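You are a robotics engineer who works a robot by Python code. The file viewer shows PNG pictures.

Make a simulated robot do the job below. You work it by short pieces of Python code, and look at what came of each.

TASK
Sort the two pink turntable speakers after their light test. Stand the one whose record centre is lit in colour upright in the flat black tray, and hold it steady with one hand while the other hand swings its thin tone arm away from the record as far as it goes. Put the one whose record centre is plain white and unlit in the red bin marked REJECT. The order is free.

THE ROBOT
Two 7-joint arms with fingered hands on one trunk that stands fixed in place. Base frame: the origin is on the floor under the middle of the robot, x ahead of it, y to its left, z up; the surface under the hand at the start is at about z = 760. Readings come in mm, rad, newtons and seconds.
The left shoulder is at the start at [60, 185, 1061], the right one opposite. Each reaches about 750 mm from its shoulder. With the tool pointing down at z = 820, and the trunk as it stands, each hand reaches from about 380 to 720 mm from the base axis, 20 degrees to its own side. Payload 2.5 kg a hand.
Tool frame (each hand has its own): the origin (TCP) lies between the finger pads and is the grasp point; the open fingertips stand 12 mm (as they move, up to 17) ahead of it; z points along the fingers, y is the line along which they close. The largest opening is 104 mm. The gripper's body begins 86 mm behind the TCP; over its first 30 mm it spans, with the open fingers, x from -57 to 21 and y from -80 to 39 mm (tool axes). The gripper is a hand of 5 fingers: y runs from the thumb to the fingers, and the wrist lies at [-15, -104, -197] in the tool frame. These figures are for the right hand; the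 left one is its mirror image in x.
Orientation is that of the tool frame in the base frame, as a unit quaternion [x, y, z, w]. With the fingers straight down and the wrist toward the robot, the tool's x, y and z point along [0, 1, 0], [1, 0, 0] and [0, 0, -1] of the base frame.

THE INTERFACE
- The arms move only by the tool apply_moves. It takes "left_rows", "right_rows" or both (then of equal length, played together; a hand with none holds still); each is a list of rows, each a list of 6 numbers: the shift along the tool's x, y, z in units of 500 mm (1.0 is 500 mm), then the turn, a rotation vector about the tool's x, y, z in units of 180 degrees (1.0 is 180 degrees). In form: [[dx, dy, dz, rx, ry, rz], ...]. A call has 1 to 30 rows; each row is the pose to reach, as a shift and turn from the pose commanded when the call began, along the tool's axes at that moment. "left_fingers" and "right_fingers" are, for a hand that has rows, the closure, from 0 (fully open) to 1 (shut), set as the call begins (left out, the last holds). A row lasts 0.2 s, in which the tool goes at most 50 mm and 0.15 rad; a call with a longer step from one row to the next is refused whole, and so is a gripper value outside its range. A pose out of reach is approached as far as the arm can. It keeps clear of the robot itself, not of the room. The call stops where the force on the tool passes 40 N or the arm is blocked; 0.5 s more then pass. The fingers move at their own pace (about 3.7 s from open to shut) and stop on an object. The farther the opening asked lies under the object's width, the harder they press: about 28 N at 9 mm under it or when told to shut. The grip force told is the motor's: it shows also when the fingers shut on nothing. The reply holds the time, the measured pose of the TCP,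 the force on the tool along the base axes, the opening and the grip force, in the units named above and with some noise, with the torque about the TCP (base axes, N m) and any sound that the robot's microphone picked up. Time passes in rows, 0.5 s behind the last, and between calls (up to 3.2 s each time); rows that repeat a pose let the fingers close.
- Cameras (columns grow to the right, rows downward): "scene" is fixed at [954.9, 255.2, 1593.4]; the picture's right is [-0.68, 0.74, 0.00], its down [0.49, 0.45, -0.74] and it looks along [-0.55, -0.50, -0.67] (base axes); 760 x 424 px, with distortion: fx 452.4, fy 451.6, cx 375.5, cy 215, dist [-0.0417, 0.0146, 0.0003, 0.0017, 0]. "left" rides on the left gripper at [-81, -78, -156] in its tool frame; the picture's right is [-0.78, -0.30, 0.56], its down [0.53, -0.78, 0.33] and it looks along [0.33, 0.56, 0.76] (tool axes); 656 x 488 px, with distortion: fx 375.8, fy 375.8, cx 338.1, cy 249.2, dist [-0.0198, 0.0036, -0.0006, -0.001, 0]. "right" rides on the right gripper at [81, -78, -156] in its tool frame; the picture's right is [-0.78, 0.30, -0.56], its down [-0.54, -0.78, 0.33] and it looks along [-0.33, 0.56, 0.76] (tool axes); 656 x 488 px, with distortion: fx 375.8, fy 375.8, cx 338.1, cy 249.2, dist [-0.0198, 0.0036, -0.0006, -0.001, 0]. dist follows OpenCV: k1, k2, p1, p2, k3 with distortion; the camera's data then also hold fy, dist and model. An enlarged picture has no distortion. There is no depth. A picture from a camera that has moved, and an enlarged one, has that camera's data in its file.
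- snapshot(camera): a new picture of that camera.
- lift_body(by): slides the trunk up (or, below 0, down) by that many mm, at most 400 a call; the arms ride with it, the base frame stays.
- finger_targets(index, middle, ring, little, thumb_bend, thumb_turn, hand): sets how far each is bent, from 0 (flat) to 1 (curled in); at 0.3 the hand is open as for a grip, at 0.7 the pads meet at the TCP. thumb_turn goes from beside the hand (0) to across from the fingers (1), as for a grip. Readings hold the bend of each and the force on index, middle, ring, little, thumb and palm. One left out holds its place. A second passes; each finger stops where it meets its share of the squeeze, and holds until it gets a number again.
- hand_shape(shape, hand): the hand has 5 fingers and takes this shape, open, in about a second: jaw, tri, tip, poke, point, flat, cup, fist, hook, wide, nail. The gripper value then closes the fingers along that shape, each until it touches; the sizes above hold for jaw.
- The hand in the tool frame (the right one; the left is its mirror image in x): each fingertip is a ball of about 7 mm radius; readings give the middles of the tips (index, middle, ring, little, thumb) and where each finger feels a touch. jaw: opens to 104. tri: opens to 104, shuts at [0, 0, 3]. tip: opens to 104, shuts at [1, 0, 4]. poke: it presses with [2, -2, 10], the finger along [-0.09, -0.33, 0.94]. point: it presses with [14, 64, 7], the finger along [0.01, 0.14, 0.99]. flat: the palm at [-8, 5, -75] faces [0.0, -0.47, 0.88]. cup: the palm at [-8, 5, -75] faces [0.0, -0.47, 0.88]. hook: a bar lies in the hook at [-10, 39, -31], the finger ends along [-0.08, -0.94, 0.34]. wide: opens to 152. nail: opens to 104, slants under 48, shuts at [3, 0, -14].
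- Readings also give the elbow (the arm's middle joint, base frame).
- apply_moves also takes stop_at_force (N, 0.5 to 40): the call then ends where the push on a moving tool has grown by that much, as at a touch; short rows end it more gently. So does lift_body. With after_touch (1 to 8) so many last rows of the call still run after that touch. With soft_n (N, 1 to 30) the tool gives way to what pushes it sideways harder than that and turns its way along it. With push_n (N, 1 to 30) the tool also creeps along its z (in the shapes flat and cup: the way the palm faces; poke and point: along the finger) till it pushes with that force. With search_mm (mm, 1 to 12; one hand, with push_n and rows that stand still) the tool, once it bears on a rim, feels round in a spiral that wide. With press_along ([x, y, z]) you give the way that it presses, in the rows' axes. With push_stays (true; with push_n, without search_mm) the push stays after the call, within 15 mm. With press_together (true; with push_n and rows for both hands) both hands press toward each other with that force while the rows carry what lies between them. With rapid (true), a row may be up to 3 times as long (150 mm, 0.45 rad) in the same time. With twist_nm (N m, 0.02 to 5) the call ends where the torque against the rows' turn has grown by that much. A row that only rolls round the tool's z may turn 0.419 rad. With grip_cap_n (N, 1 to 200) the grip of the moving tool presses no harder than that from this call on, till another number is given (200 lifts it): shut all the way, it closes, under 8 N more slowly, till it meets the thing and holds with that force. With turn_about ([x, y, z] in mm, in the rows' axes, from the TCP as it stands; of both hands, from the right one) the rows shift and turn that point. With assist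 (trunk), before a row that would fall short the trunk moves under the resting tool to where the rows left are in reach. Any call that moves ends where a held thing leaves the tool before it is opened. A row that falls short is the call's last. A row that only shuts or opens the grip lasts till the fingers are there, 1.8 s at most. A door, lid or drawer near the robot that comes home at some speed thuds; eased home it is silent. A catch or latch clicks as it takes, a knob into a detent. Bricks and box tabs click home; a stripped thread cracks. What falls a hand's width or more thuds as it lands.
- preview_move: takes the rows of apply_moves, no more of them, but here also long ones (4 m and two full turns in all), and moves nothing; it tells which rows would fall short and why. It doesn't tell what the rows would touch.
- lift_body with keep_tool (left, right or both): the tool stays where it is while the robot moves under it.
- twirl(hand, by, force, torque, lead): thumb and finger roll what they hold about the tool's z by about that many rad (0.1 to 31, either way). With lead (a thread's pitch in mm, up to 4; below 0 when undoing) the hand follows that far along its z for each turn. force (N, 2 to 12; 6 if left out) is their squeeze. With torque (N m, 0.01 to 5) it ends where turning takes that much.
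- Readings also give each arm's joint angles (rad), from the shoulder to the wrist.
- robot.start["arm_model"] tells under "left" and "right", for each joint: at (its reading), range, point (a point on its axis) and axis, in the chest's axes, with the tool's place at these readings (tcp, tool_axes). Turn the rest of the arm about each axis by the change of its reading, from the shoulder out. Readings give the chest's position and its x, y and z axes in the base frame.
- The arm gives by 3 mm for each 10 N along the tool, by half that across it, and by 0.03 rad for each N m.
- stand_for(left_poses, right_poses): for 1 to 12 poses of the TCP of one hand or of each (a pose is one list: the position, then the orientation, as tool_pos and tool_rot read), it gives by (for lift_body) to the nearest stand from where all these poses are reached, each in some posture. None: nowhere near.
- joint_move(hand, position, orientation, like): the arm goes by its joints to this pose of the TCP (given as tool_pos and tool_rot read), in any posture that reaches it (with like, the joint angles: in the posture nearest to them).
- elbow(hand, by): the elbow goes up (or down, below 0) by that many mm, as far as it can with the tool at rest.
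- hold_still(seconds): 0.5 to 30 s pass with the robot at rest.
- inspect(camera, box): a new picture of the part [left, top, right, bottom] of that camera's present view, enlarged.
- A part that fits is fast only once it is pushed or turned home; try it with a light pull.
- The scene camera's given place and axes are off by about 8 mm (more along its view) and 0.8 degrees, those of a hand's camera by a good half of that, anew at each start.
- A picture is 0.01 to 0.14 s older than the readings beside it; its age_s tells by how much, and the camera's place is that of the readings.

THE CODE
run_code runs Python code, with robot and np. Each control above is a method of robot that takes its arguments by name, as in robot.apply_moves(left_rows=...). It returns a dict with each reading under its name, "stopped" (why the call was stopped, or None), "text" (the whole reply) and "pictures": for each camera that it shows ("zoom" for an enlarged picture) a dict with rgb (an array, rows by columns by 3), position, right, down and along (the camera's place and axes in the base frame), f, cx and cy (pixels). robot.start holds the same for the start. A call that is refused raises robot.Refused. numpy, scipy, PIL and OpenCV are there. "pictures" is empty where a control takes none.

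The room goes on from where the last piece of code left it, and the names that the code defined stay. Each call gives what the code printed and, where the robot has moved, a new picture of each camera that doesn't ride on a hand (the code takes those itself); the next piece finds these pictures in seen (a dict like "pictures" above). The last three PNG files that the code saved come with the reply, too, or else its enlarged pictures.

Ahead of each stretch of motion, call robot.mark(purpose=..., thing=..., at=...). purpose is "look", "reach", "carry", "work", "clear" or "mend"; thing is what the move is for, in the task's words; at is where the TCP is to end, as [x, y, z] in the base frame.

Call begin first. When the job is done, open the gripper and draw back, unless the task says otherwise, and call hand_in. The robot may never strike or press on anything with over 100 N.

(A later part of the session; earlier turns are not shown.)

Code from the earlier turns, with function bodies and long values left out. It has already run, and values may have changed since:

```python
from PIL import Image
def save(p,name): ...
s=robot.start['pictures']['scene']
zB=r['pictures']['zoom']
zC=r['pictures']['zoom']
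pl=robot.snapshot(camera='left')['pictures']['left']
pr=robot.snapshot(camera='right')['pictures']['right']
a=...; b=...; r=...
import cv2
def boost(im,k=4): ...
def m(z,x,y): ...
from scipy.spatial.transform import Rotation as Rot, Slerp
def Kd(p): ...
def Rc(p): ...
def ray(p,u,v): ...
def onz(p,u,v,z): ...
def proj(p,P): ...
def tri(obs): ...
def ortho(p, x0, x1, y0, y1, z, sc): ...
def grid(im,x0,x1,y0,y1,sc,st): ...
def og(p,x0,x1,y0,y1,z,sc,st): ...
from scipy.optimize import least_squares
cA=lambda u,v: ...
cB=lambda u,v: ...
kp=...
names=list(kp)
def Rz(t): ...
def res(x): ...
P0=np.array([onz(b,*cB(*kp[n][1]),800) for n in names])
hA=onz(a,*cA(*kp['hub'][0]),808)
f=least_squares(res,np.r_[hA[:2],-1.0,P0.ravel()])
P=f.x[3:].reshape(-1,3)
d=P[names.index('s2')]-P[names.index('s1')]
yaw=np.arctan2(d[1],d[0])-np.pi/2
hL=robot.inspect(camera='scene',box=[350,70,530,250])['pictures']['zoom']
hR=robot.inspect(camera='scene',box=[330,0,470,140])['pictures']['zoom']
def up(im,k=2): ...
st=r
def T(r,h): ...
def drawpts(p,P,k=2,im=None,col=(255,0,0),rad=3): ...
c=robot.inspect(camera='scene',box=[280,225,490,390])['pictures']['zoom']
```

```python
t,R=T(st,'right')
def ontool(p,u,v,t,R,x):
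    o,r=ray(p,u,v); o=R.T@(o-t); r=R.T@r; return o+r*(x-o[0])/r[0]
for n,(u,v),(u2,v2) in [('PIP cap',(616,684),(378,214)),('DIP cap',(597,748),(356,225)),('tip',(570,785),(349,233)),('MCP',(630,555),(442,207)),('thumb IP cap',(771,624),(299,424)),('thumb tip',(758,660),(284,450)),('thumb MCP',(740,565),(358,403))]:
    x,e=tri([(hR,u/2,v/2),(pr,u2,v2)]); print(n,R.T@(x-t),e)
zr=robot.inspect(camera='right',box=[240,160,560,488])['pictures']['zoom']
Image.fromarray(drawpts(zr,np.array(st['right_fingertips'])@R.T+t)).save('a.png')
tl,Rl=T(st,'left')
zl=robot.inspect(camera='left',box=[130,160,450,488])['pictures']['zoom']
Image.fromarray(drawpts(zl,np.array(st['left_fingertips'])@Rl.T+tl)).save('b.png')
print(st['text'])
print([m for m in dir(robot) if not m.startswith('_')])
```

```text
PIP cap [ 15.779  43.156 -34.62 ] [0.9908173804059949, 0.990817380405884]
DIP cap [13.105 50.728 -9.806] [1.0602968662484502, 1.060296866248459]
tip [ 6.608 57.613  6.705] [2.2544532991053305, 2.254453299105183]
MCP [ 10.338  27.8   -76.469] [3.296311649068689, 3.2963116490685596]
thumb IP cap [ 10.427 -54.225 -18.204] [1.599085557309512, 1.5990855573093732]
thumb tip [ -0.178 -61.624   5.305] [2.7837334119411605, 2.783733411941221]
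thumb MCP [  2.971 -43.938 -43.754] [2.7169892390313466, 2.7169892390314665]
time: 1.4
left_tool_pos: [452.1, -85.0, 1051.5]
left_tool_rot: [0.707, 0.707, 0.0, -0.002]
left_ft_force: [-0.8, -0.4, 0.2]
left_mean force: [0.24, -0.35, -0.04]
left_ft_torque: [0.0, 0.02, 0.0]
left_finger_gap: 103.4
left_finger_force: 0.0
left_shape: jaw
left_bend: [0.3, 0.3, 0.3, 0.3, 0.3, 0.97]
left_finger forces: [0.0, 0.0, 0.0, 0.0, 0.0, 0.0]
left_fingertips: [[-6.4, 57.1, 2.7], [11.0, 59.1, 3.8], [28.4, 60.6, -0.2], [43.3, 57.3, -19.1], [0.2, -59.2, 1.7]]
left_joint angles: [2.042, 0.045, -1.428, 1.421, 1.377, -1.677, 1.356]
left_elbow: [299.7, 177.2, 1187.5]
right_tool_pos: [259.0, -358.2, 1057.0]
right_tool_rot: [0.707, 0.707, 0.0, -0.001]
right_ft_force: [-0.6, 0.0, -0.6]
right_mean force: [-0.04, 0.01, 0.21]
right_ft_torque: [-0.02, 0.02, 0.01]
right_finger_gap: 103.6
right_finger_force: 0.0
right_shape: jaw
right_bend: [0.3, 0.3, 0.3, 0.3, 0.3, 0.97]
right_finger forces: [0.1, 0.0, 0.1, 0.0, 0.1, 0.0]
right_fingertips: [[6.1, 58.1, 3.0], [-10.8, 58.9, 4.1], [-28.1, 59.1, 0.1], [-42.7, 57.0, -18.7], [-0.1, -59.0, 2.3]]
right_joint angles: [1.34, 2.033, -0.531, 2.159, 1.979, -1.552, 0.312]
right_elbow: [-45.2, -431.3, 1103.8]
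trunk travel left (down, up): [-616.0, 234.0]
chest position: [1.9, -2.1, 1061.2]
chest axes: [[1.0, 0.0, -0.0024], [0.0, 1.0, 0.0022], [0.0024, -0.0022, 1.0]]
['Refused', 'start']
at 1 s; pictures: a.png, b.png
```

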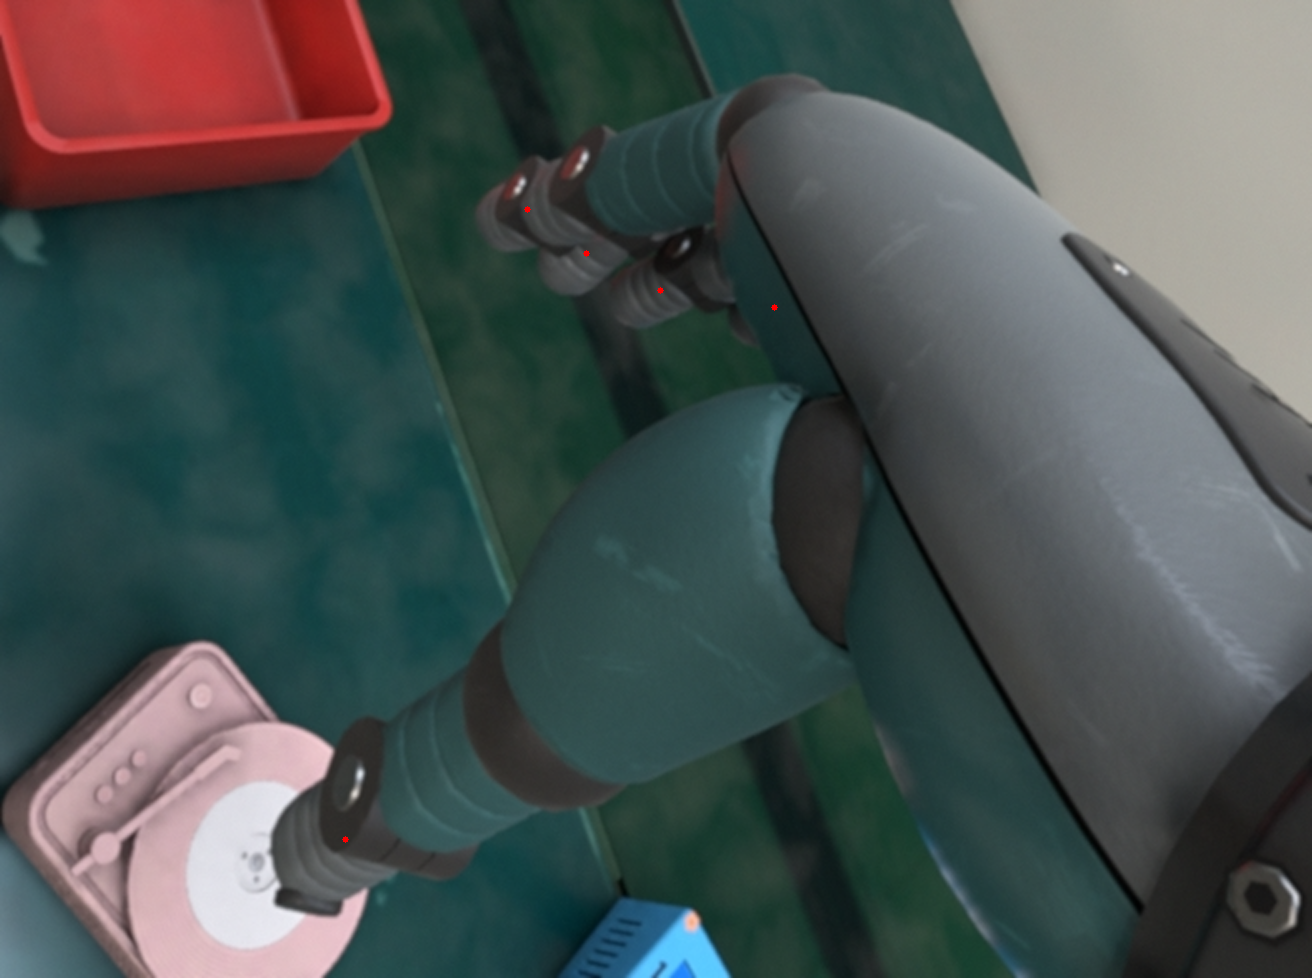

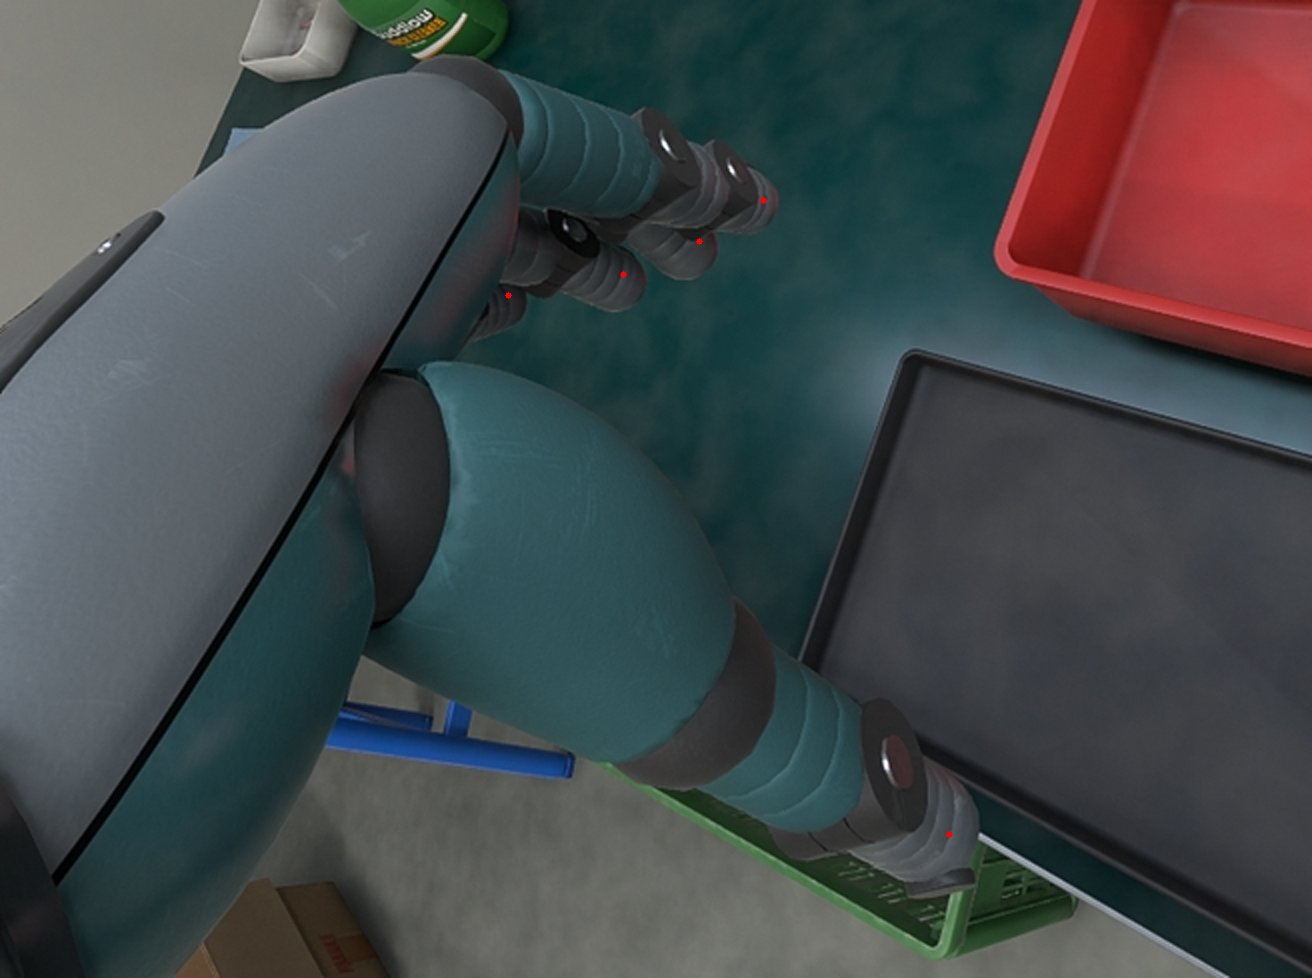

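```python
z1=robot.inspect(camera='right',box=[325,180,455,280])['pictures']['zoom']
z2=robot.inspect(camera='right',box=[250,380,380,480])['pictures']['zoom']
z3=robot.inspect(camera='left',box=[215,175,345,275])['pictures']['zoom']
z4=robot.inspect(camera='left',box=[290,375,420,475])['pictures']['zoom']
def gam(im,g=0.6): return (255*(np.asarray(im)/255.)**g).astype(np.uint8)
Image.fromarray(gam(np.vstack([np.hstack([z1['rgb'],z2['rgb']]),np.hstack([z3['rgb'],z4['rgb']])]))).save('a.png')
z5=robot.inspect(camera='right',box=[165,370,320,488])['pictures']['zoom']
Image.fromarray(up(z5['rgb'])).save('b.png')
for z in (z1,z2,z3,z4,z5): print(z['f'],z['cx'],z['cy'],z['rgb'].shape,z['position'],z['along'])
```

```text
1831.8 74.0 338.1 (489, 656, 3) [ 181.4 -275.1 1213.8] [ 0.555 -0.332 -0.763]
1807.4 439.2 -630.9 (489, 656, 3) [ 181.4 -275.1 1213.8] [ 0.555 -0.332 -0.763]
1833.3 611.7 362.4 (489, 656, 3) [ 375.  -164.3 1208.1] [ 0.554  0.337 -0.761]
1805.8 245.2 -606.4 (489, 656, 3) [ 375.  -164.3 1208.1] [ 0.554  0.337 -0.761]
1524.3 719.0 -491.3 (489, 656, 3) [ 181.4 -275.1 1213.8] [ 0.555 -0.332 -0.763]
at 1 s; pictures: a.png, b.png
```

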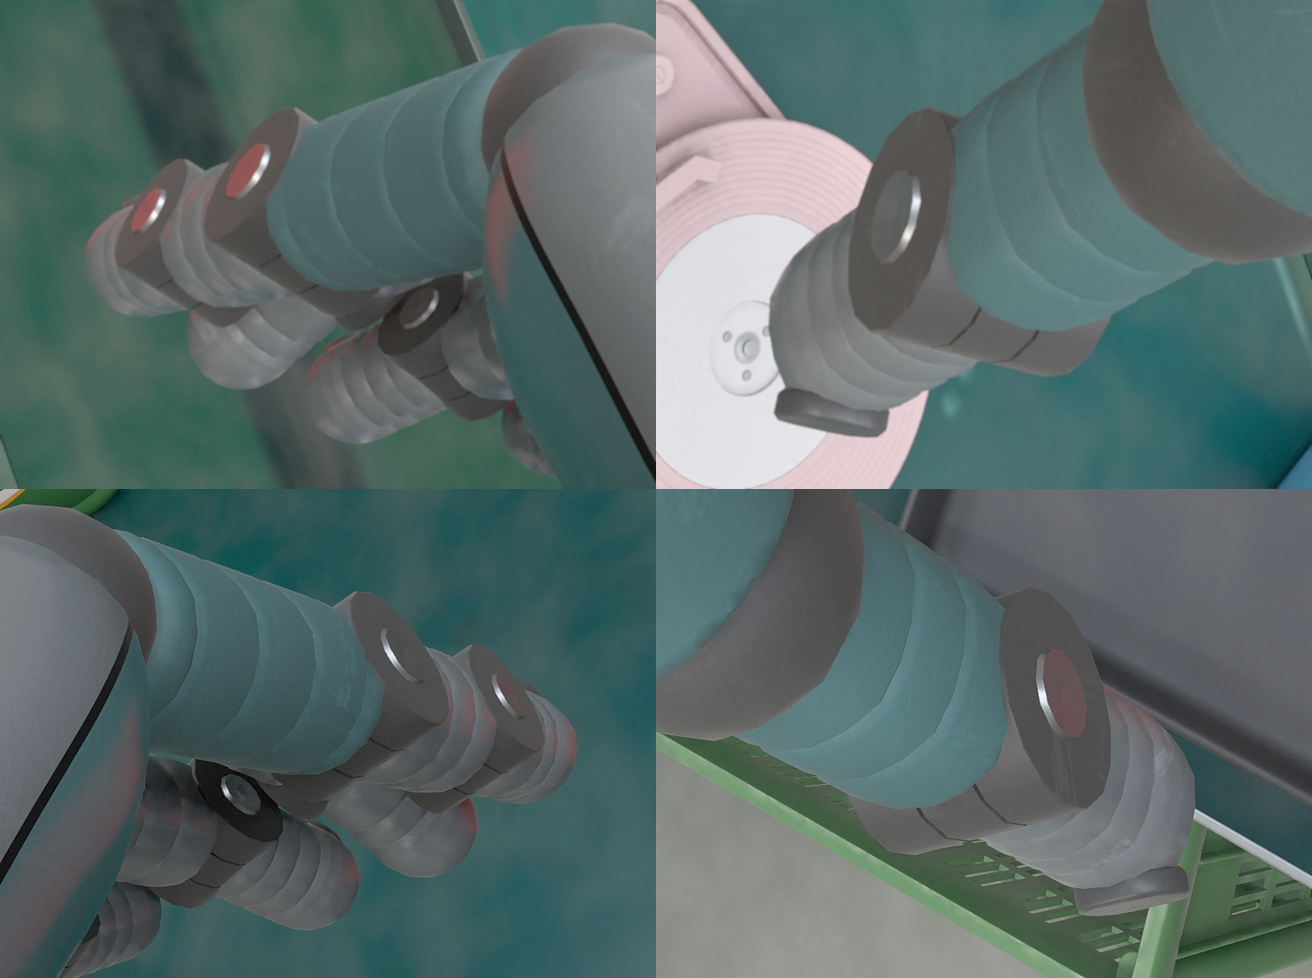

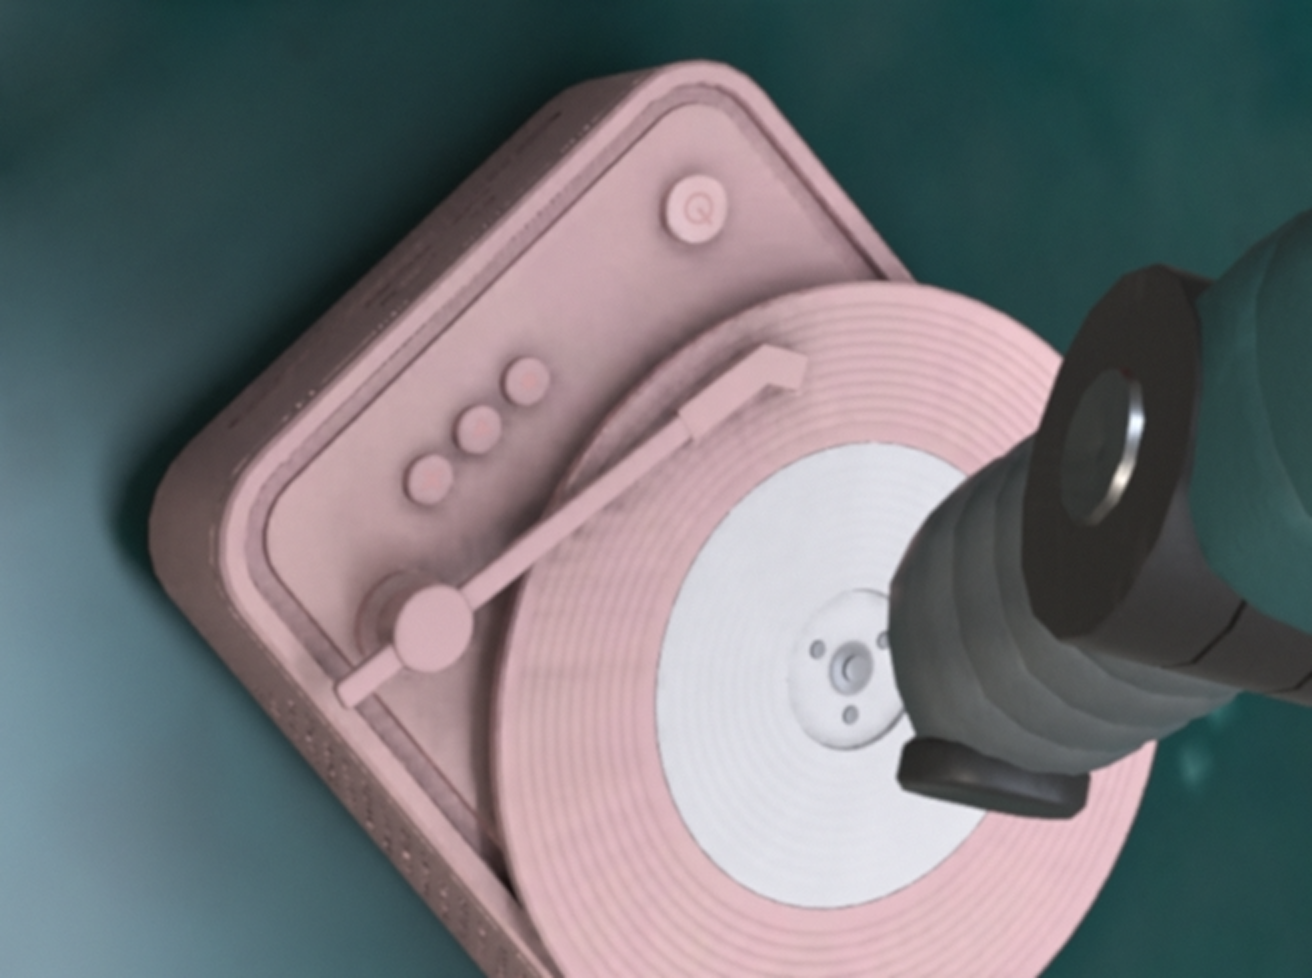

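```python
CAL={c:np.zeros(6) for c in ('scene','left','right')}
def ortn(M):
    U,_,V=np.linalg.svd(M); return U@V
def fix(p,cam,c=None):
    c=CAL[cam] if c is None else c
    R0=ortn(Rc(p)); R1=R0@Rot.from_rotvec(c[3:]).as_matrix(); q=dict(p)
    q['position']=np.array(p['position'])+R0@c[:3]; q['right'],q['down'],q['along']=R1.T; return q
OBS=[] # cam,pic,kind,ref,uv,sigma
def add(cam,p,kind,ref,uv,sg,k=1): OBS.append((cam,p,kind,ref,(np.array(uv,float)+.5)/k-.5,sg))
tipsR=np.array(st['right_fingertips'])@R.T+t; tipsL=np.array(st['left_fingertips'])@Rl.T+tl
for i,uv in enumerate([(141,260),(246,334),(362,387)]): add('right',z1,'k',tipsR[i],uv,6)
add('right',z2,'k',tipsR[4],(194,322),9)
for i,uv in enumerate([(521,258),(422,332),(303,385),(112,436)]): add('left',z3,'k',tipsL[i],uv,6)
add('left',z4,'k',tipsL[4],(462,316),9)
add('scene',hR,'k',tipsR[0],(569,785),1.5,2);add('scene',hR,'k',tipsR[4],(758,659),1.5,2);add('scene',hR,'k',tipsR[1],(534,773),2,2)
add('scene',hL,'k',tipsL[3],(702,783),2,2);add('scene',hL,'k',tipsL[2],(657,804),2,2);add('scene',hL,'k',tipsL[0],(584,765),2,2)
for n in names:
    add('scene',a,'m',('A',n),cA(*kp[n][0]),1.0); add('scene',b,'m',('B',n),cB(*kp[n][1]),1.0)
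for n,uv in dict(hub=(853,668),pow=(699,208),b1=(528,381),b2=(480,429),b3=(431,479),piv=(434,629),tail=(343,695),tip=(803,375)).items(): add('right',z5,'m',('B',n),uv,1.2,2)
for n,lst in dict(bin1=[('scene',zC,417,195),('right',pr,183,211)],bin2=[('scene',zC,319,196),('right',pr,309,201)],bin3=[('scene',zC,421,335),('right',pr,139,11),('left',pl,405,250)],bin4=[('scene',zC,303,334),('right',pr,256,35),('left',pl,444,128)],
   tr1=[('scene',zC,431,208),('right',pr,157,246)],tr2=[('scene',zC,444,391),('left',pl,375,280)]).items():
    for cam,p,u,v in lst: add(cam,p,'w',n,(u,v),2)
MOD={n:(p-[P[0,0],P[0,1],760])@Rz(yaw)-[15.5,4.4,0] for n,p in zip(names,P)}
POSE={'A':np.array([482.7,-716,760,0,0,np.radians(4.4)]),'B':np.array([216,-442,760,0,0,np.radians(66.6)])}
FLAT={'A':(760,3),'B':(760,1)}
WP=dict(bin1=[392,-259,822],bin2=[508,-382,821],bin3=[596,-74,822],bin4=[707,-191,825],tr1=[362,-254,770],tr2=[613,-6,772]); WP={k:np.array(v,float) for k,v in WP.items()}
def PR(v): return Rot.from_euler('xyz',v[3:]).as_matrix()
def BA(verbose=True):
    D=[CAL,MOD,POSE,WP]; idx=[];x0=[]
    for d in D:
        m={}
        for k,v in d.items(): m[k]=slice(len(x0),len(x0)+len(v)); x0+=list(v)
        idx.append(m)
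    def rs(x,det=False):
        out=[];cache={};PRs={k:PR(x[sl]) for k,sl in idx[2].items()}
        for cam,p,kind,ref,uv,sg in OBS:
            if id(p) not in cache:
                q=fix(p,cam,x[idx[0][cam]]); cache[id(p)]=(q,Rc(q))
            q,Rq=cache[id(p)]
            if kind=='k':X=ref
            elif kind=='w':X=x[idx[3][ref]]
            else: X=PRs[ref[0]]@x[idx[1][ref[1]]]+x[idx[2][ref[0]]][:3]
            if 'dist' in q: e=proj(q,X)[0]-uv
            else:
                c=(X-q['position'])@Rq; e=np.array([q['f']*c[0]/c[2]+q['cx'],q['f']*c[1]/c[2]+q['cy']])-uv
            if det and np.abs(e/sg).max()>2: print('res',cam,kind,ref,e)
            out+=list(e/sg)
        for cam in CAL:
            sg=np.array([5,5,8,.009,.009,.009])*(1 if cam=='scene' else .55); out+=list(x[idx[0][cam]]/sg)
        M=lambda n:x[idx[1][n]]
        out+=[(M('s1')[0]-56.5)*10,(M('s2')[0]-56.5)*10,(M('s1')[1]+M('s2')[1])*10,(M('hub')[2]-48)/1.0,(M('s1')[2]-M('s2')[2])*5]
        for k,(z,sg) in FLAT.items():
            v=x[idx[2][k]]; out+=[(v[2]-z)/sg,v[3]*1000,v[4]*1000]
        W=lambda n:x[idx[3][n]]
        out+=[(W('bin1')[2]-W(n)[2])*2 for n in('bin2','bin3','bin4')]+[(W('tr1')[2]-W('tr2')[2])*2]
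        return np.array(out)
    f=least_squares(rs,np.array(x0),x_scale='jac',loss='soft_l1',f_scale=1.5,max_nfev=30)
    for d,m in zip(D,idx):
        for k in d: d[k]=f.x[m[k]].copy()
    rs(f.x,True); print('cost',f.cost)
    if verbose:
        for d in D:
            for k,v in d.items(): print(k,v)
BA()
def rrect(hx,hy,r,z,n=8):
    pts=[]
    for sx,sy,a0 in((1,1,0),(-1,1,90),(-1,-1,180),(1,-1,270)):
        for aa in np.radians(np.linspace(a0,a0+90,n)): pts.append([sx*(hx-r)+r*np.cos(aa),sy*(hy-r)+r*np.sin(aa),z])
    return np.array(pts)
def circ(c,r,z): return np.array([[c[0]+r*np.cos(u),c[1]+r*np.sin(u),z] for u in np.linspace(0,2*np.pi,60)])
DIM=dict(hx=56.5,hy=42.5,h=39,rr=46,rz=47.5)
def overlay(p,cam,pose,k=2,R_=None):
    q=fix(p,cam); im=up(p['rgb'],k); Rm=PR(pose) if R_ is None else R_
    for L in (rrect(DIM['hx'],DIM['hy'],11,0),rrect(DIM['hx'],DIM['hy'],11,DIM['h']),circ(MOD['hub'],DIM['rr'],DIM['rz'])):
        uv=(proj(q,L@Rm.T+pose[:3])+.5)*k-.5; cv2.polylines(im,[np.round(uv).astype(np.int32)],True,(255,255,0),1)
    return drawpts(q,np.array(list(MOD.values()))@Rm.T+pose[:3],k,im,rad=2)
Image.fromarray(np.hstack([overlay(a,'scene',POSE['A'])[100:780,360:1100],overlay(b,'scene',POSE['B'])[100:780,400:1100]])).save('a.png')
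Image.fromarray(overlay(z5,'right',POSE['B'])).save('b.png')
```

```text
res left k [ 509.454  -41.754 1070.56 ] [ -2.433 -13.175]
cost 22.595670233987917
scene [ 0.405 -7.725 11.459 -0.004 -0.001  0.01 ]
left [ 2.238 -1.014 -2.076 -0.001  0.003  0.007]
right [ 3.402 -1.547 -1.622  0.    -0.002  0.001]
hub [-15.718  -3.957  48.328]
pow [ 39.708 -25.648  43.354]
b1 [39.541  3.301 42.744]
b2 [39.641 10.998 42.896]
b3 [39.534 18.699 42.744]
piv [29.315 30.448 54.137]
tail [31.46 41.72 53.74]
aux [56.55  -9.778 26.465]
usb [56.425  2.818 26.803]
s1 [ 56.5   -27.371  15.323]
s2 [56.5   27.371 15.311]
tip [ 15.705 -20.733  50.72 ]
A [ 475.353 -722.33   758.895    0.      -0.       0.073]
B [ 215.257 -443.388  760.46    -0.       0.       1.157]
bin1 [ 391.154 -258.696  829.5  ]
bin2 [ 506.2   -380.931  829.468]
bin3 [592.748 -79.511 829.435]
bin4 [ 704.275 -195.12   829.646]
tr1 [ 362.684 -255.279  775.685]
tr2 [610.289 -13.475 775.693]
at 1 s; pictures: a.png, b.png
```

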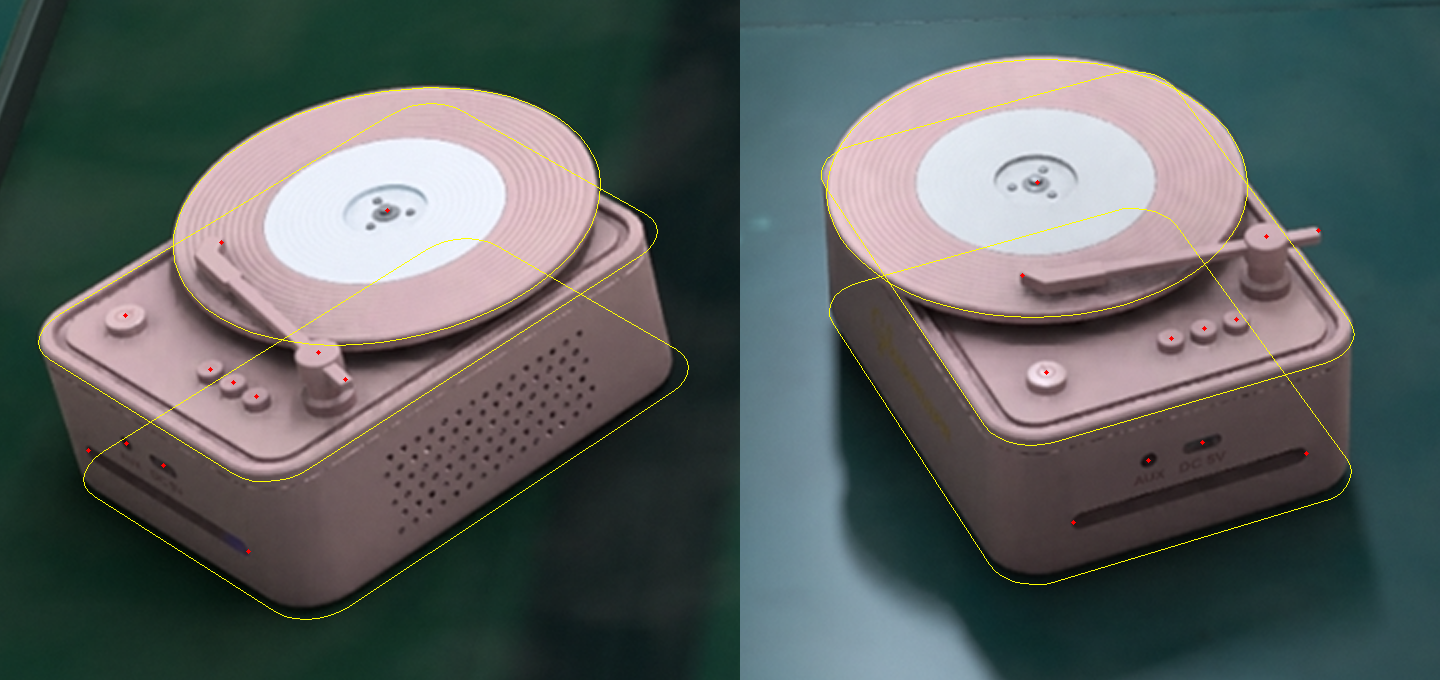

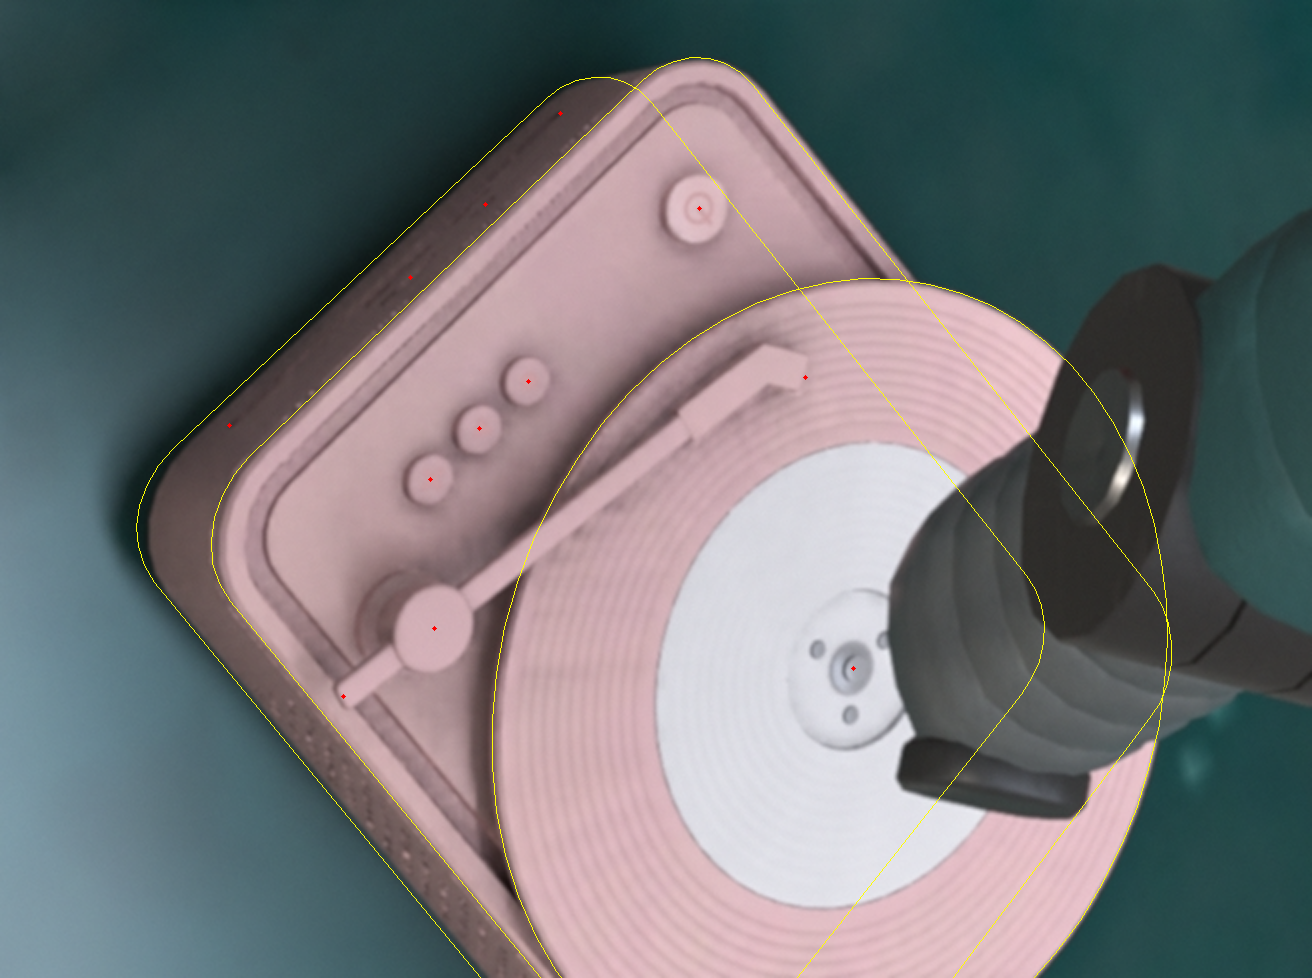

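```python
DIM.update(hy=41.5,h=40,rr=45.5,rz=48)
for n,(u,v),(p2,u2,v2) in [('PIP cap',(616,684),(z1,245,170)),('DIP cap',(597,748),(z1,148,208)),('tip',(569,785),(z1,141,260)),('MCP',(630,555),(z1,590,130)),('thumb IP cap',(771,624),(z2,237,216)),('thumb tip',(758,659),(z2,194,322)),('thumb MCP',(741,562),(pr,362,400))]:
    x,e=tri([(fix(hR,'scene'),u/2-.25,v/2-.25),(fix(p2,'right'),u2,v2)]); print(n,R.T@(x-t),np.round(e,1))
AM=robot.start['arm_model']; CH=np.array(st['chest position']); CA=np.array(st['chest axes']).T
def fk(h,q,dz=0):
    m=AM[h]; Rr=np.eye(3); tt=np.zeros(3); pts=[]
    for i in range(7):
        ax=np.array(m['axis'][i]);ax=ax/np.linalg.norm(ax); p=np.array(m['point'][i]); pts.append(Rr@p+tt)
        Ri=Rot.from_rotvec(ax*(q[i]-m['at'][i])).as_matrix(); tt=tt+Rr@(p-Ri@p); Rr=Rr@Ri
    o=CH+[0,0,dz]
    return CA@(Rr@np.array(m['tcp'])+tt)+o, CA@Rr@np.array(m['tool_axes']).T, np.array(pts)@CA.T+o
def ik(h,p,Rm,q0,dz=0):
    rg=np.array(AM[h]['range'])
    def f(q):
        pp,RR,_=fk(h,q,dz); return np.r_[pp-p,300*Rot.from_matrix(RR@Rm.T).as_rotvec(),(q-q0)*1.0]
    s_=least_squares(f,np.clip(q0,rg[:,0]+.02,rg[:,1]-.02),bounds=(rg[:,0]+.01,rg[:,1]-.01)); return s_.x,np.linalg.norm(s_.fun[:6])
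def ori(head,pitch=0,roll=0):
    # head: heading of tool y (deg). pitch>0: fingers lean forward (+y). roll>0: fingers lean toward tool +x
    h=np.radians(head); y=np.array([np.cos(h),np.sin(h),0]); z=np.array([0,0,-1.]); R0=np.array([np.cross(y,z),y,z]).T
    return R0@Rot.from_euler('y',roll,degrees=True).as_matrix()@Rot.from_euler('x',-pitch,degrees=True).as_matrix()
qR=np.array(st['right_joint angles']);qL=np.array(st['left_joint angles'])
def W(k,p): return PR(POSE[k])@np.array(p,float)+POSE[k][:3]
for nm,p,Rm in [('A',W('A',[-10,0,20]),ori(-85.8)),('A p10',W('A',[-10,0,20]),ori(-85.8,10)),('A up',W('A',[-10,0,100]),ori(-85.8,10)),('A r20',W('A',[-10,0,20]),ori(-85.8,5,20)),('B',W('B',[0,0,20]),ori(-23.7)),('B p10',W('B',[0,0,20]),ori(-23.7,10)),('bin',[520,-260,790],ori(-47,5)),('tray',[400,-110,790],ori(-46,5)),('tray0',[400,-110,790],ori(0,5))]:
    q,e=ik('right',np.array(p),Rm,qR); print(nm,q,round(e,1),fk('right',q)[2][3].round())
```

```text
PIP cap [ 16.681  43.041 -36.507] [0.6 0.6]
DIP cap [ 14.674  51.764 -13.048] [0.4 0.4]
tip [ 5.922 58.273  3.192] [0.3 0.3]
MCP [ 10.789  28.15  -79.317] [1.1 1.1]
thumb IP cap [ 10.368 -53.574 -19.136] [0.4 0.4]
thumb tip [ -0.136 -59.317   2.497] [0.6 0.6]
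thumb MCP [  3.667 -42.232 -47.577] [0.3 0.3]
A [ 1.297  0.911 -1.327  0.153  0.99  -0.878  0.95 ] 51.1 [ 235. -386. 1017.]
A p10 [ 1.266  0.872 -1.446  0.153  0.899 -0.799  1.132] 33.3 [ 240. -379. 1007.]
A up [ 1.478  0.889 -1.471  0.153  0.867 -0.929  0.999] 24.3 [ 244. -382. 1046.]
A r20 [ 1.185  0.966 -1.224  0.153  1.139 -0.599  1.016] 13.7 [ 219. -396. 1004.]
B [ 1.688  2.442 -1.982  2.301  1.005 -0.783  0.453] 0.0 [-133. -373. 1030.]
B p10 [ 1.655  2.556 -2.082  2.338  0.79  -0.527  0.533] 0.0 [-154. -349. 1033.]
bin [ 1.059  0.771 -1.173  1.702  0.482 -1.685  1.595] 0.0 [ 243. -360.  967.]
tray [ 1.405  0.456 -1.739  2.08   0.838 -1.997  2.382] 0.0 [ 306. -286. 1016.]
tray0 [ 0.823  0.808 -1.155  2.339  0.382 -1.601  1.278] 0.0 [ 211. -367.  931.]
at 1 s; pictures: none, as the robot has not moved
```

```python
cf=fix(c,'scene')
Image.fromarray(np.hstack([og(cf,360,740,-420,-40,829.5,2,20),og(cf,240,620,-280,100,775.7,2,20)])).save('a.png')
def pose7(p,Rm): return [float(v) for v in np.r_[p,Rot.from_matrix(Rm).as_quat()]]
G=np.array([5,-8,30.]);GP,GR=8,33
def grasp(cen,yawdeg): return np.array(cen)+Rz(np.radians(yawdeg))@G, ori(yawdeg-90,GP,GR)
keys={'B':grasp(POSE['B'][:3],66.3),'bin':grasp([548,-228,763],42),'A':grasp(POSE['A'][:3],4.2),'Aup':grasp(POSE['A'][:3]+[0,0,50],4.2),'tray134':grasp([433,-80,763],134),'tray44':grasp([433,-80,763],44)}
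for nm,(p,Rm) in keys.items():
    print(nm,p,robot.stand_for(right_poses=[pose7(p,Rm)])['text'])
    for dz in (0,-110):
        q,e=ik('right',p,Rm,qR,dz); print('   ',dz,q,round(e,1),fk('right',q,dz)[2][3].round(),fk('right',q,dz)[2][5].round())
print(robot.stand_for(right_poses=[pose7(*v) for v in keys.values()])['text'])
```

```text
B [ 224.592 -442.026  790.46 ] by: 0.0
    0 [ 1.857  2.556 -2.049  1.931  2.034 -0.704 -0.324] 0.0 [-144. -349.  992.] [  60. -491.  934.]
    -110 [ 1.665  2.556 -1.638  2.05   2.129 -0.855 -0.084] 0.1 [-153. -351.  930.] [  60. -491.  934.]
bin [ 557.069 -230.6    793.   ] by: 0.0
    0 [ 0.673  0.818 -0.854  1.834  0.168 -1.277  1.927] 0.0 [ 192. -371.  916.] [ 387. -208.  936.]
    -110 [ 0.984  0.888 -0.878  1.946  0.44  -1.501  1.853] 0.0 [ 218. -384.  861.] [ 387. -208.  936.]
A [ 480.925 -729.942  788.895] by: None
    0 [ 1.112  0.978 -1.143  0.153  1.22  -0.403  1.072] 8.0 [ 212. -399.  995.] [ 356. -600.  933.]
    -110 [ 1.288  1.158 -0.99   0.48   0.894 -0.729  1.17 ] 0.0 [ 181. -425.  927.] [ 361. -608.  932.]
Aup [ 480.925 -729.942  838.895] by: None
    0 [ 1.196  1.068 -1.067  0.302  1.042 -0.547  1.133] 0.1 [ 198. -413. 1017.] [ 361. -608.  982.]
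    -110 [ 1.47   1.153 -1.019  0.466  0.85  -0.836  1.098] 0.0 [ 185. -425.  949.] [ 361. -608.  982.]
tray134 [435.281 -70.846 793.   ] by: 0.0
    0 [ 0.798  0.86  -0.947  1.659  1.759 -0.886 -0.122] 0.0 [ 202. -379.  938.] [ 418. -242.  936.]
    -110 [ 1.036  0.909 -0.9    1.77   1.802 -1.055  0.122] 0.0 [ 219. -388.  871.] [ 418. -242.  936.]
tray44 [442.154 -82.281 793.   ] by: 0.0
    0 [ 0.691  0.547 -1.21   2.203 -0.103 -1.849  2.178] 0.0 [ 218. -309.  880.] [271. -65. 936.]
    -110 [ 1.403  0.594 -1.475  2.333  0.556 -1.997  2.518] 0.0 [ 291. -319.  914.] [271. -65. 936.]
by: None
at 1 s; pictures: scene, a.png
```

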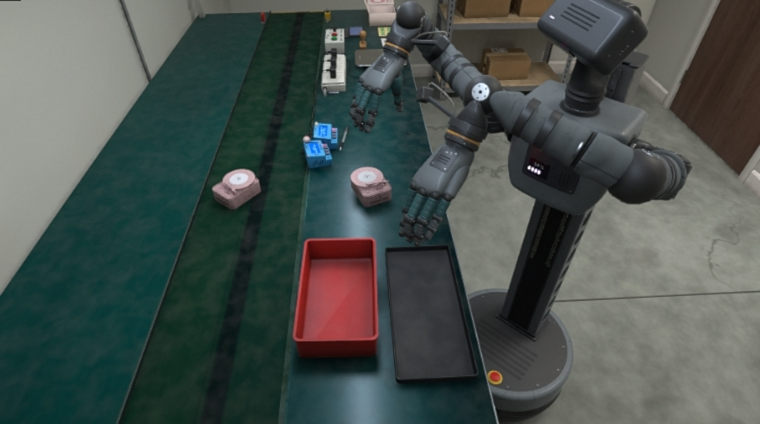

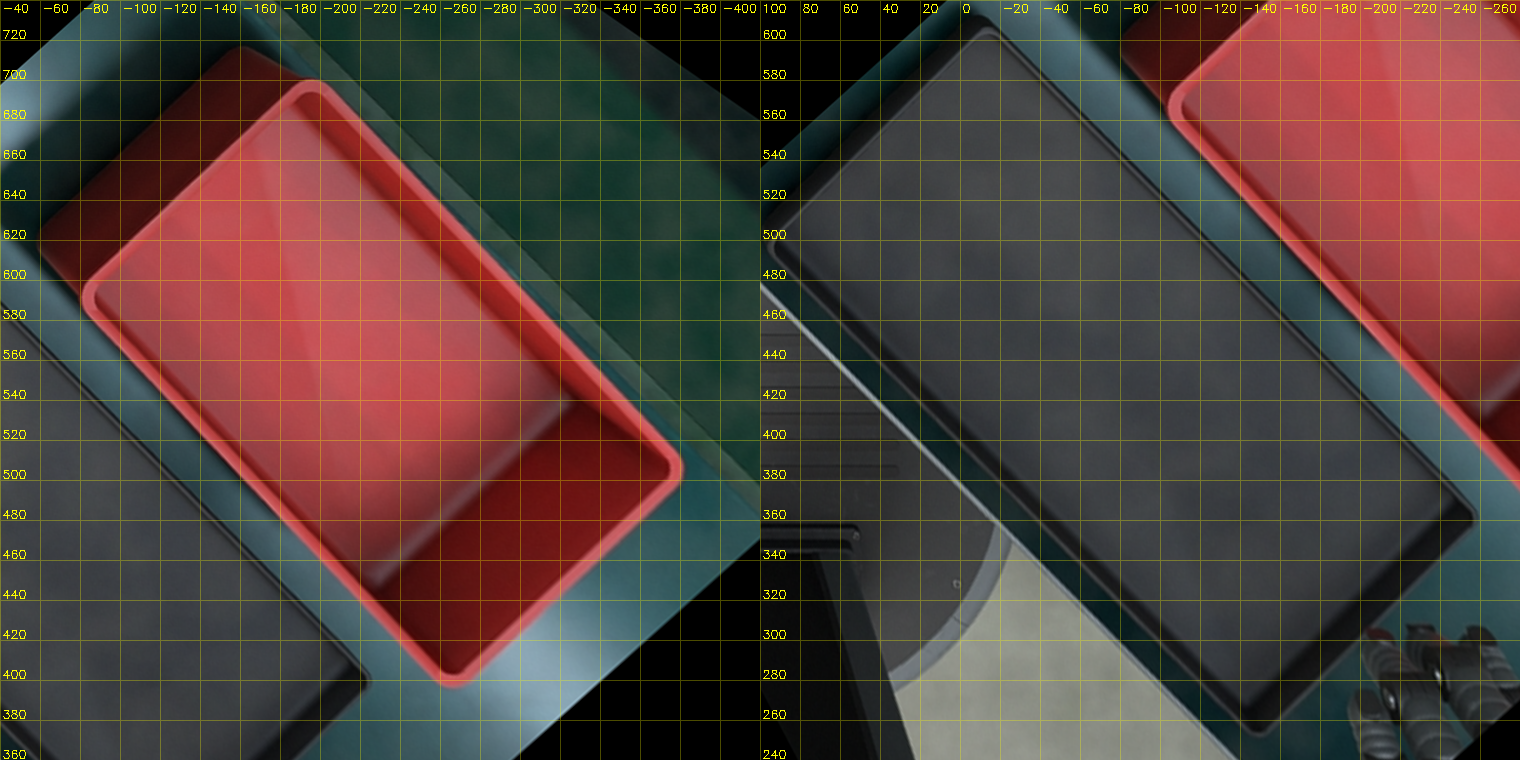

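```python
def torow(p0,R0,p,Rm): return [float(v) for v in np.r_[R0.T@(np.array(p)-p0)/500,Rot.from_matrix(R0.T@Rm).as_rotvec()/np.pi]]
for g,pi_,ro in [(5,8,33),(5,8,40),(5,12,40),(0,12,45),(-10,8,33)]:
    p=W('A',[g,-8,30]);Rm=ori(-85.8,pi_,ro); w=p+Rm@np.array([-15,-104,-197])
    print(g,pi_,ro,'dist',np.hypot(w[0]-59.4,w[1]+184.7).round(),w[2].round(),robot.stand_for(right_poses=[pose7(p,Rm)])['text'])
    print('   ',robot.preview_move(right_rows=[torow(t,R,p+[-30,30,100],Rm),torow(t,R,p+[0,0,40],Rm),torow(t,R,p,Rm)])['text'])
```

```text
5 8 33 dist 520.0 932.0 by: None
    right hand would fall short: row 3 (row 3: the arm is stretched; short by 16.0 mm and 0.0 rad; the last pose is in reach with the trunk moved by -50.0 mm; with assist the robot looks for a place from which the rows are in reach)
right fingertips at the last pose, as now bent (base frame): [[487.0, -786.0, 798.0], [473.0, -788.0, 788.0], [457.0, -789.0, 782.0], [434.0, -786.0, 790.0], [482.0, -670.0, 782.0]]
5 8 40 dist 511.0 918.0 by: None
    every row is in reach
right fingertips at the last pose, as now bent (base frame): [[486.0, -786.0, 798.0], [474.0, -788.0, 787.0], [458.0, -789.0, 779.0], [434.0, -786.0, 783.0], [483.0, -670.0, 783.0]]
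5 12 40 dist 504.0 910.0 by: None
    every row is in reach
right fingertips at the last pose, as now bent (base frame): [[483.0, -786.0, 802.0], [471.0, -788.0, 790.0], [455.0, -788.0, 782.0], [432.0, -784.0, 786.0], [485.0, -671.0, 780.0]]
0 12 45 dist 496.0 899.0 by: -100.0
    every row is in reach
right fingertips at the last pose, as now bent (base frame): [[477.0, -786.0, 801.0], [466.0, -788.0, 789.0], [451.0, -789.0, 780.0], [427.0, -784.0, 782.0], [481.0, -671.0, 780.0]]
-10 8 33 dist 512.0 932.0 by: None
    every row is in reach
right fingertips at the last pose, as now bent (base frame): [[472.0, -787.0, 798.0], [458.0, -789.0, 788.0], [442.0, -790.0, 782.0], [419.0, -787.0, 790.0], [467.0, -671.0, 782.0]]
at 1 s; pictures: scene
```

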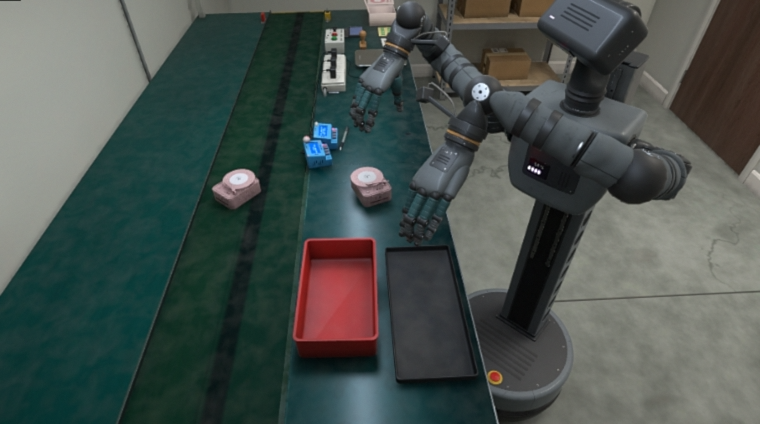

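```python
from scipy.special import comb
def bez(ctrl,n=400):
    ctrl=np.array(ctrl,float);k=len(ctrl)-1;u=np.linspace(0,1,n)[:,None]
    return sum(comb(k,i)*u**i*(1-u)**(k-i)*ctrl[i] for i in range(k+1))
def ease(n,ramp=0.3):
    u=(np.arange(n)+.5)/n; v=np.minimum(1,np.minimum(u,1-u)/ramp); v=np.sin(v*np.pi/2); return np.cumsum(v)/v.sum()
def path(p0,R0,ctrl,R1,n=None,vmax=40,wmax=0.12,rspan=(0,1)):
    C=bez([p0]+list(ctrl)); L=np.r_[0,np.cumsum(np.linalg.norm(np.diff(C,axis=0),axis=1))]+np.arange(len(C))*1e-9
    rv=Rot.from_matrix(R1@R0.T).as_rotvec()
    for m in ([n] if n else range(2,31)):
        sv=ease(m); Ps=np.array([np.interp(sv*L[-1],L,C[:,j]) for j in range(3)]).T
        fr=np.clip((sv-rspan[0])/(rspan[1]-rspan[0]),0,1)
        if np.diff(np.r_[0,sv]).max()*L[-1]<=vmax and np.diff(np.r_[0,fr]).max()*np.linalg.norm(rv)<=wmax: break
    return [(Ps[i],Rot.from_rotvec(rv*fr[i]).as_matrix()@R0) for i in range(m)]
CMD={h:T(st,h) for h in('left','right')}
def rows(h,ps): return [torow(*CMD[h],p,Rm) for p,Rm in ps]
def show(r,hs=('left','right')):
    print('stopped:',r['stopped'])
    for l in r['text'].split('\n'):
        if any(l.startswith(o+'_') for o in('left','right') if o not in hs) or l.startswith('chest axes'): continue
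        print(l)
def go(left=None,right=None,quiet=False,**kw):
    global st
    arg={h+'_rows':rows(h,ps) for h,ps in(('left',left),('right',right)) if ps is not None}
    st=robot.apply_moves(**arg,**kw)
    for h,ps in(('left',left),('right',right)):
        if ps is not None:
            tt,RR=T(st,h); print(h,'err',tt-ps[-1][0],Rot.from_matrix(RR@ps[-1][1].T).as_rotvec())
            CMD[h]=ps[-1] if (st['stopped'] is None and np.linalg.norm(tt-ps[-1][0])<2.5) else (tt,RR)
    if not quiet: show(st,[h for h,ps in(('left',left),('right',right)) if ps is not None])
    return st
G=np.array([4,-8,30.]);GP,GR=8,33
gB,RB=grasp(POSE['B'][:3],66.3)
preB=gB+[0,0,70]
pR=path(*CMD['right'],[preB+[0,0,90],preB],RB,n=13)
Lw=np.array([430,140,1000.]); RLw=ori(-30,5)
pL=path(*CMD['left'],[Lw],RLw,n=13)
print(robot.preview_move(left_rows=rows('left',pL+[pL[-1]]),right_rows=rows('right',pR+[(gB,RB)]))['text'])
```

```text
every row is in reach
left fingertips at the last pose, as now bent (base frame): [[476.0, 108.0, 1002.0], [485.0, 122.0, 1001.0], [494.0, 136.0, 1005.0], [498.0, 152.0, 1024.0], [378.0, 171.0, 992.0]]
right fingertips at the last pose, as now bent (base frame): [[277.0, -463.0, 799.0], [273.0, -476.0, 789.0], [266.0, -491.0, 783.0], [252.0, -510.0, 790.0], [173.0, -413.0, 782.0]]
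at 1 s; pictures: scene
```

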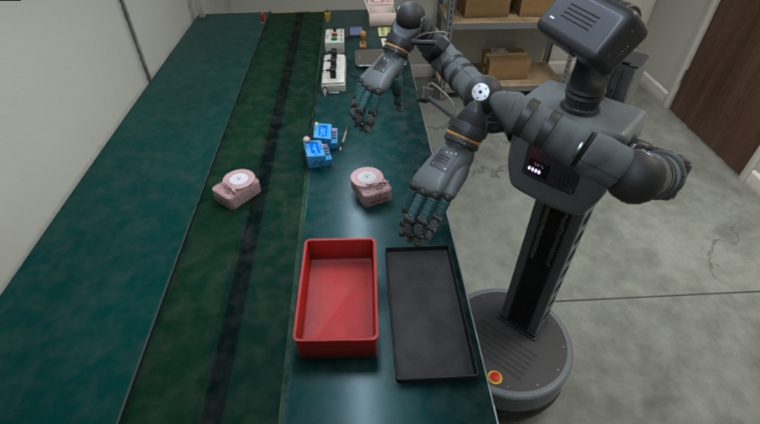

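```python
robot.mark(purpose='reach',thing='unlit pink turntable speaker',at=[float(v) for v in gB])
r=robot.hand_shape(shape='wide',hand='right'); print(r['right_fingertips'],r['right_bend'],r['right_finger_gap'])
go(left=pL,right=pR,right_fingers=0.1)
def zoomat(cam,X,half):
    p=robot.snapshot(camera=cam)['pictures'][cam]; uv=proj(fix(p,cam),X)[0]; H,Wd=p['rgb'].shape[:2]
    hw=half*Wd/H; u=np.clip(uv[0],hw,Wd-hw); v=np.clip(uv[1],half,H-half)
    return p,robot.inspect(camera=cam,box=[int(u-hw),int(v-half),int(u+hw),int(v+half)])['pictures']['zoom']
p1,zr1=zoomat('right',W('B',[0,0,35]),105)
Image.fromarray(overlay(zr1,'right',POSE['B'])).save('a.png')
_,zs1=zoomat('scene',W('B',[0,0,70]),45)
im=overlay(zs1,'scene',POSE['B']); t,R=T(st,'right')
Image.fromarray(drawpts(fix(zs1,'scene'),np.array(st['right_fingertips'])@R.T+t,2,im)).save('b.png')
save(p1,'c.png')
```

```text
[[6.8, 83.8, -13.0], [-10.9, 81.0, -12.1], [-27.8, 80.2, -14.5], [-45.0, 74.3, -33.6], [-0.5, -83.5, -13.9]] [0.14, 0.17, 0.16, 0.04, 0.0, 1.0] 148.1
left err [-0.5  2.8  1.6] [-0.003 -0.004  0.001]
right err [-1.09   3.141  0.44 ] [-0.001  0.002 -0.001]
stopped: None
time: 6.2
left_tool_pos: [429.5, 142.8, 1001.6]
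left_tool_rot: [0.865, 0.5, 0.023, 0.04]
left_ft_force: [0.1, -0.4, -0.9]
left_ft_torque: [0.03, 0.02, 0.01]
left_finger_gap: 103.4
left_finger_force: 0.0
left_shape: jaw
left_bend: [0.3, 0.3, 0.3, 0.3, 0.3, 0.97]
left_finger forces: [0.0, 0.0, 0.0, 0.0, 0.0, 0.1]
left_fingertips: [[-6.4, 57.1, 2.7], [11.0, 59.1, 3.8], [28.4, 60.6, -0.2], [43.3, 57.3, -19.1], [0.2, -59.2, 1.7]]
left_joint angles: [1.761, 1.087, -1.274, 2.08, 1.52, -1.281, 0.527]
left_elbow: [199.3, 413.4, 1095.8]
right_tool_pos: [223.1, -439.8, 860.9]
right_tool_rot: [0.812, 0.506, 0.273, -0.099]
right_ft_force: [-0.5, -0.5, 0.1]
right_ft_torque: [-0.02, 0.0, 0.04]
right_finger_gap: 139.5
right_finger_force: 0.1
right_shape: wide
right_bend: [0.2, 0.21, 0.19, 0.11, 0.0, 1.0]
right_finger forces: [0.0, 0.1, 0.0, 0.0, 0.0, 0.0]
right_fingertips: [[5.9, 74.5, -9.0], [-10.4, 75.7, -5.9], [-28.1, 76.0, -10.2], [-44.0, 69.9, -30.0], [0.0, -75.5, -8.1]]
right_joint angles: [1.655, 2.562, -1.791, 2.042, 2.149, -0.74, -0.211]
right_elbow: [-153.6, -351.9, 1038.6]
left joints allow a turn about the tool's z of: [2.967, -2.967]
right joints allow a turn about the tool's z of: [3.491, -2.967]
trunk travel left (down, up): [-616.0, 234.0]
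chest position: [2.2, -1.8, 1061.6]
at 6 s; pictures: scene, a.png, b.png, c.png
```

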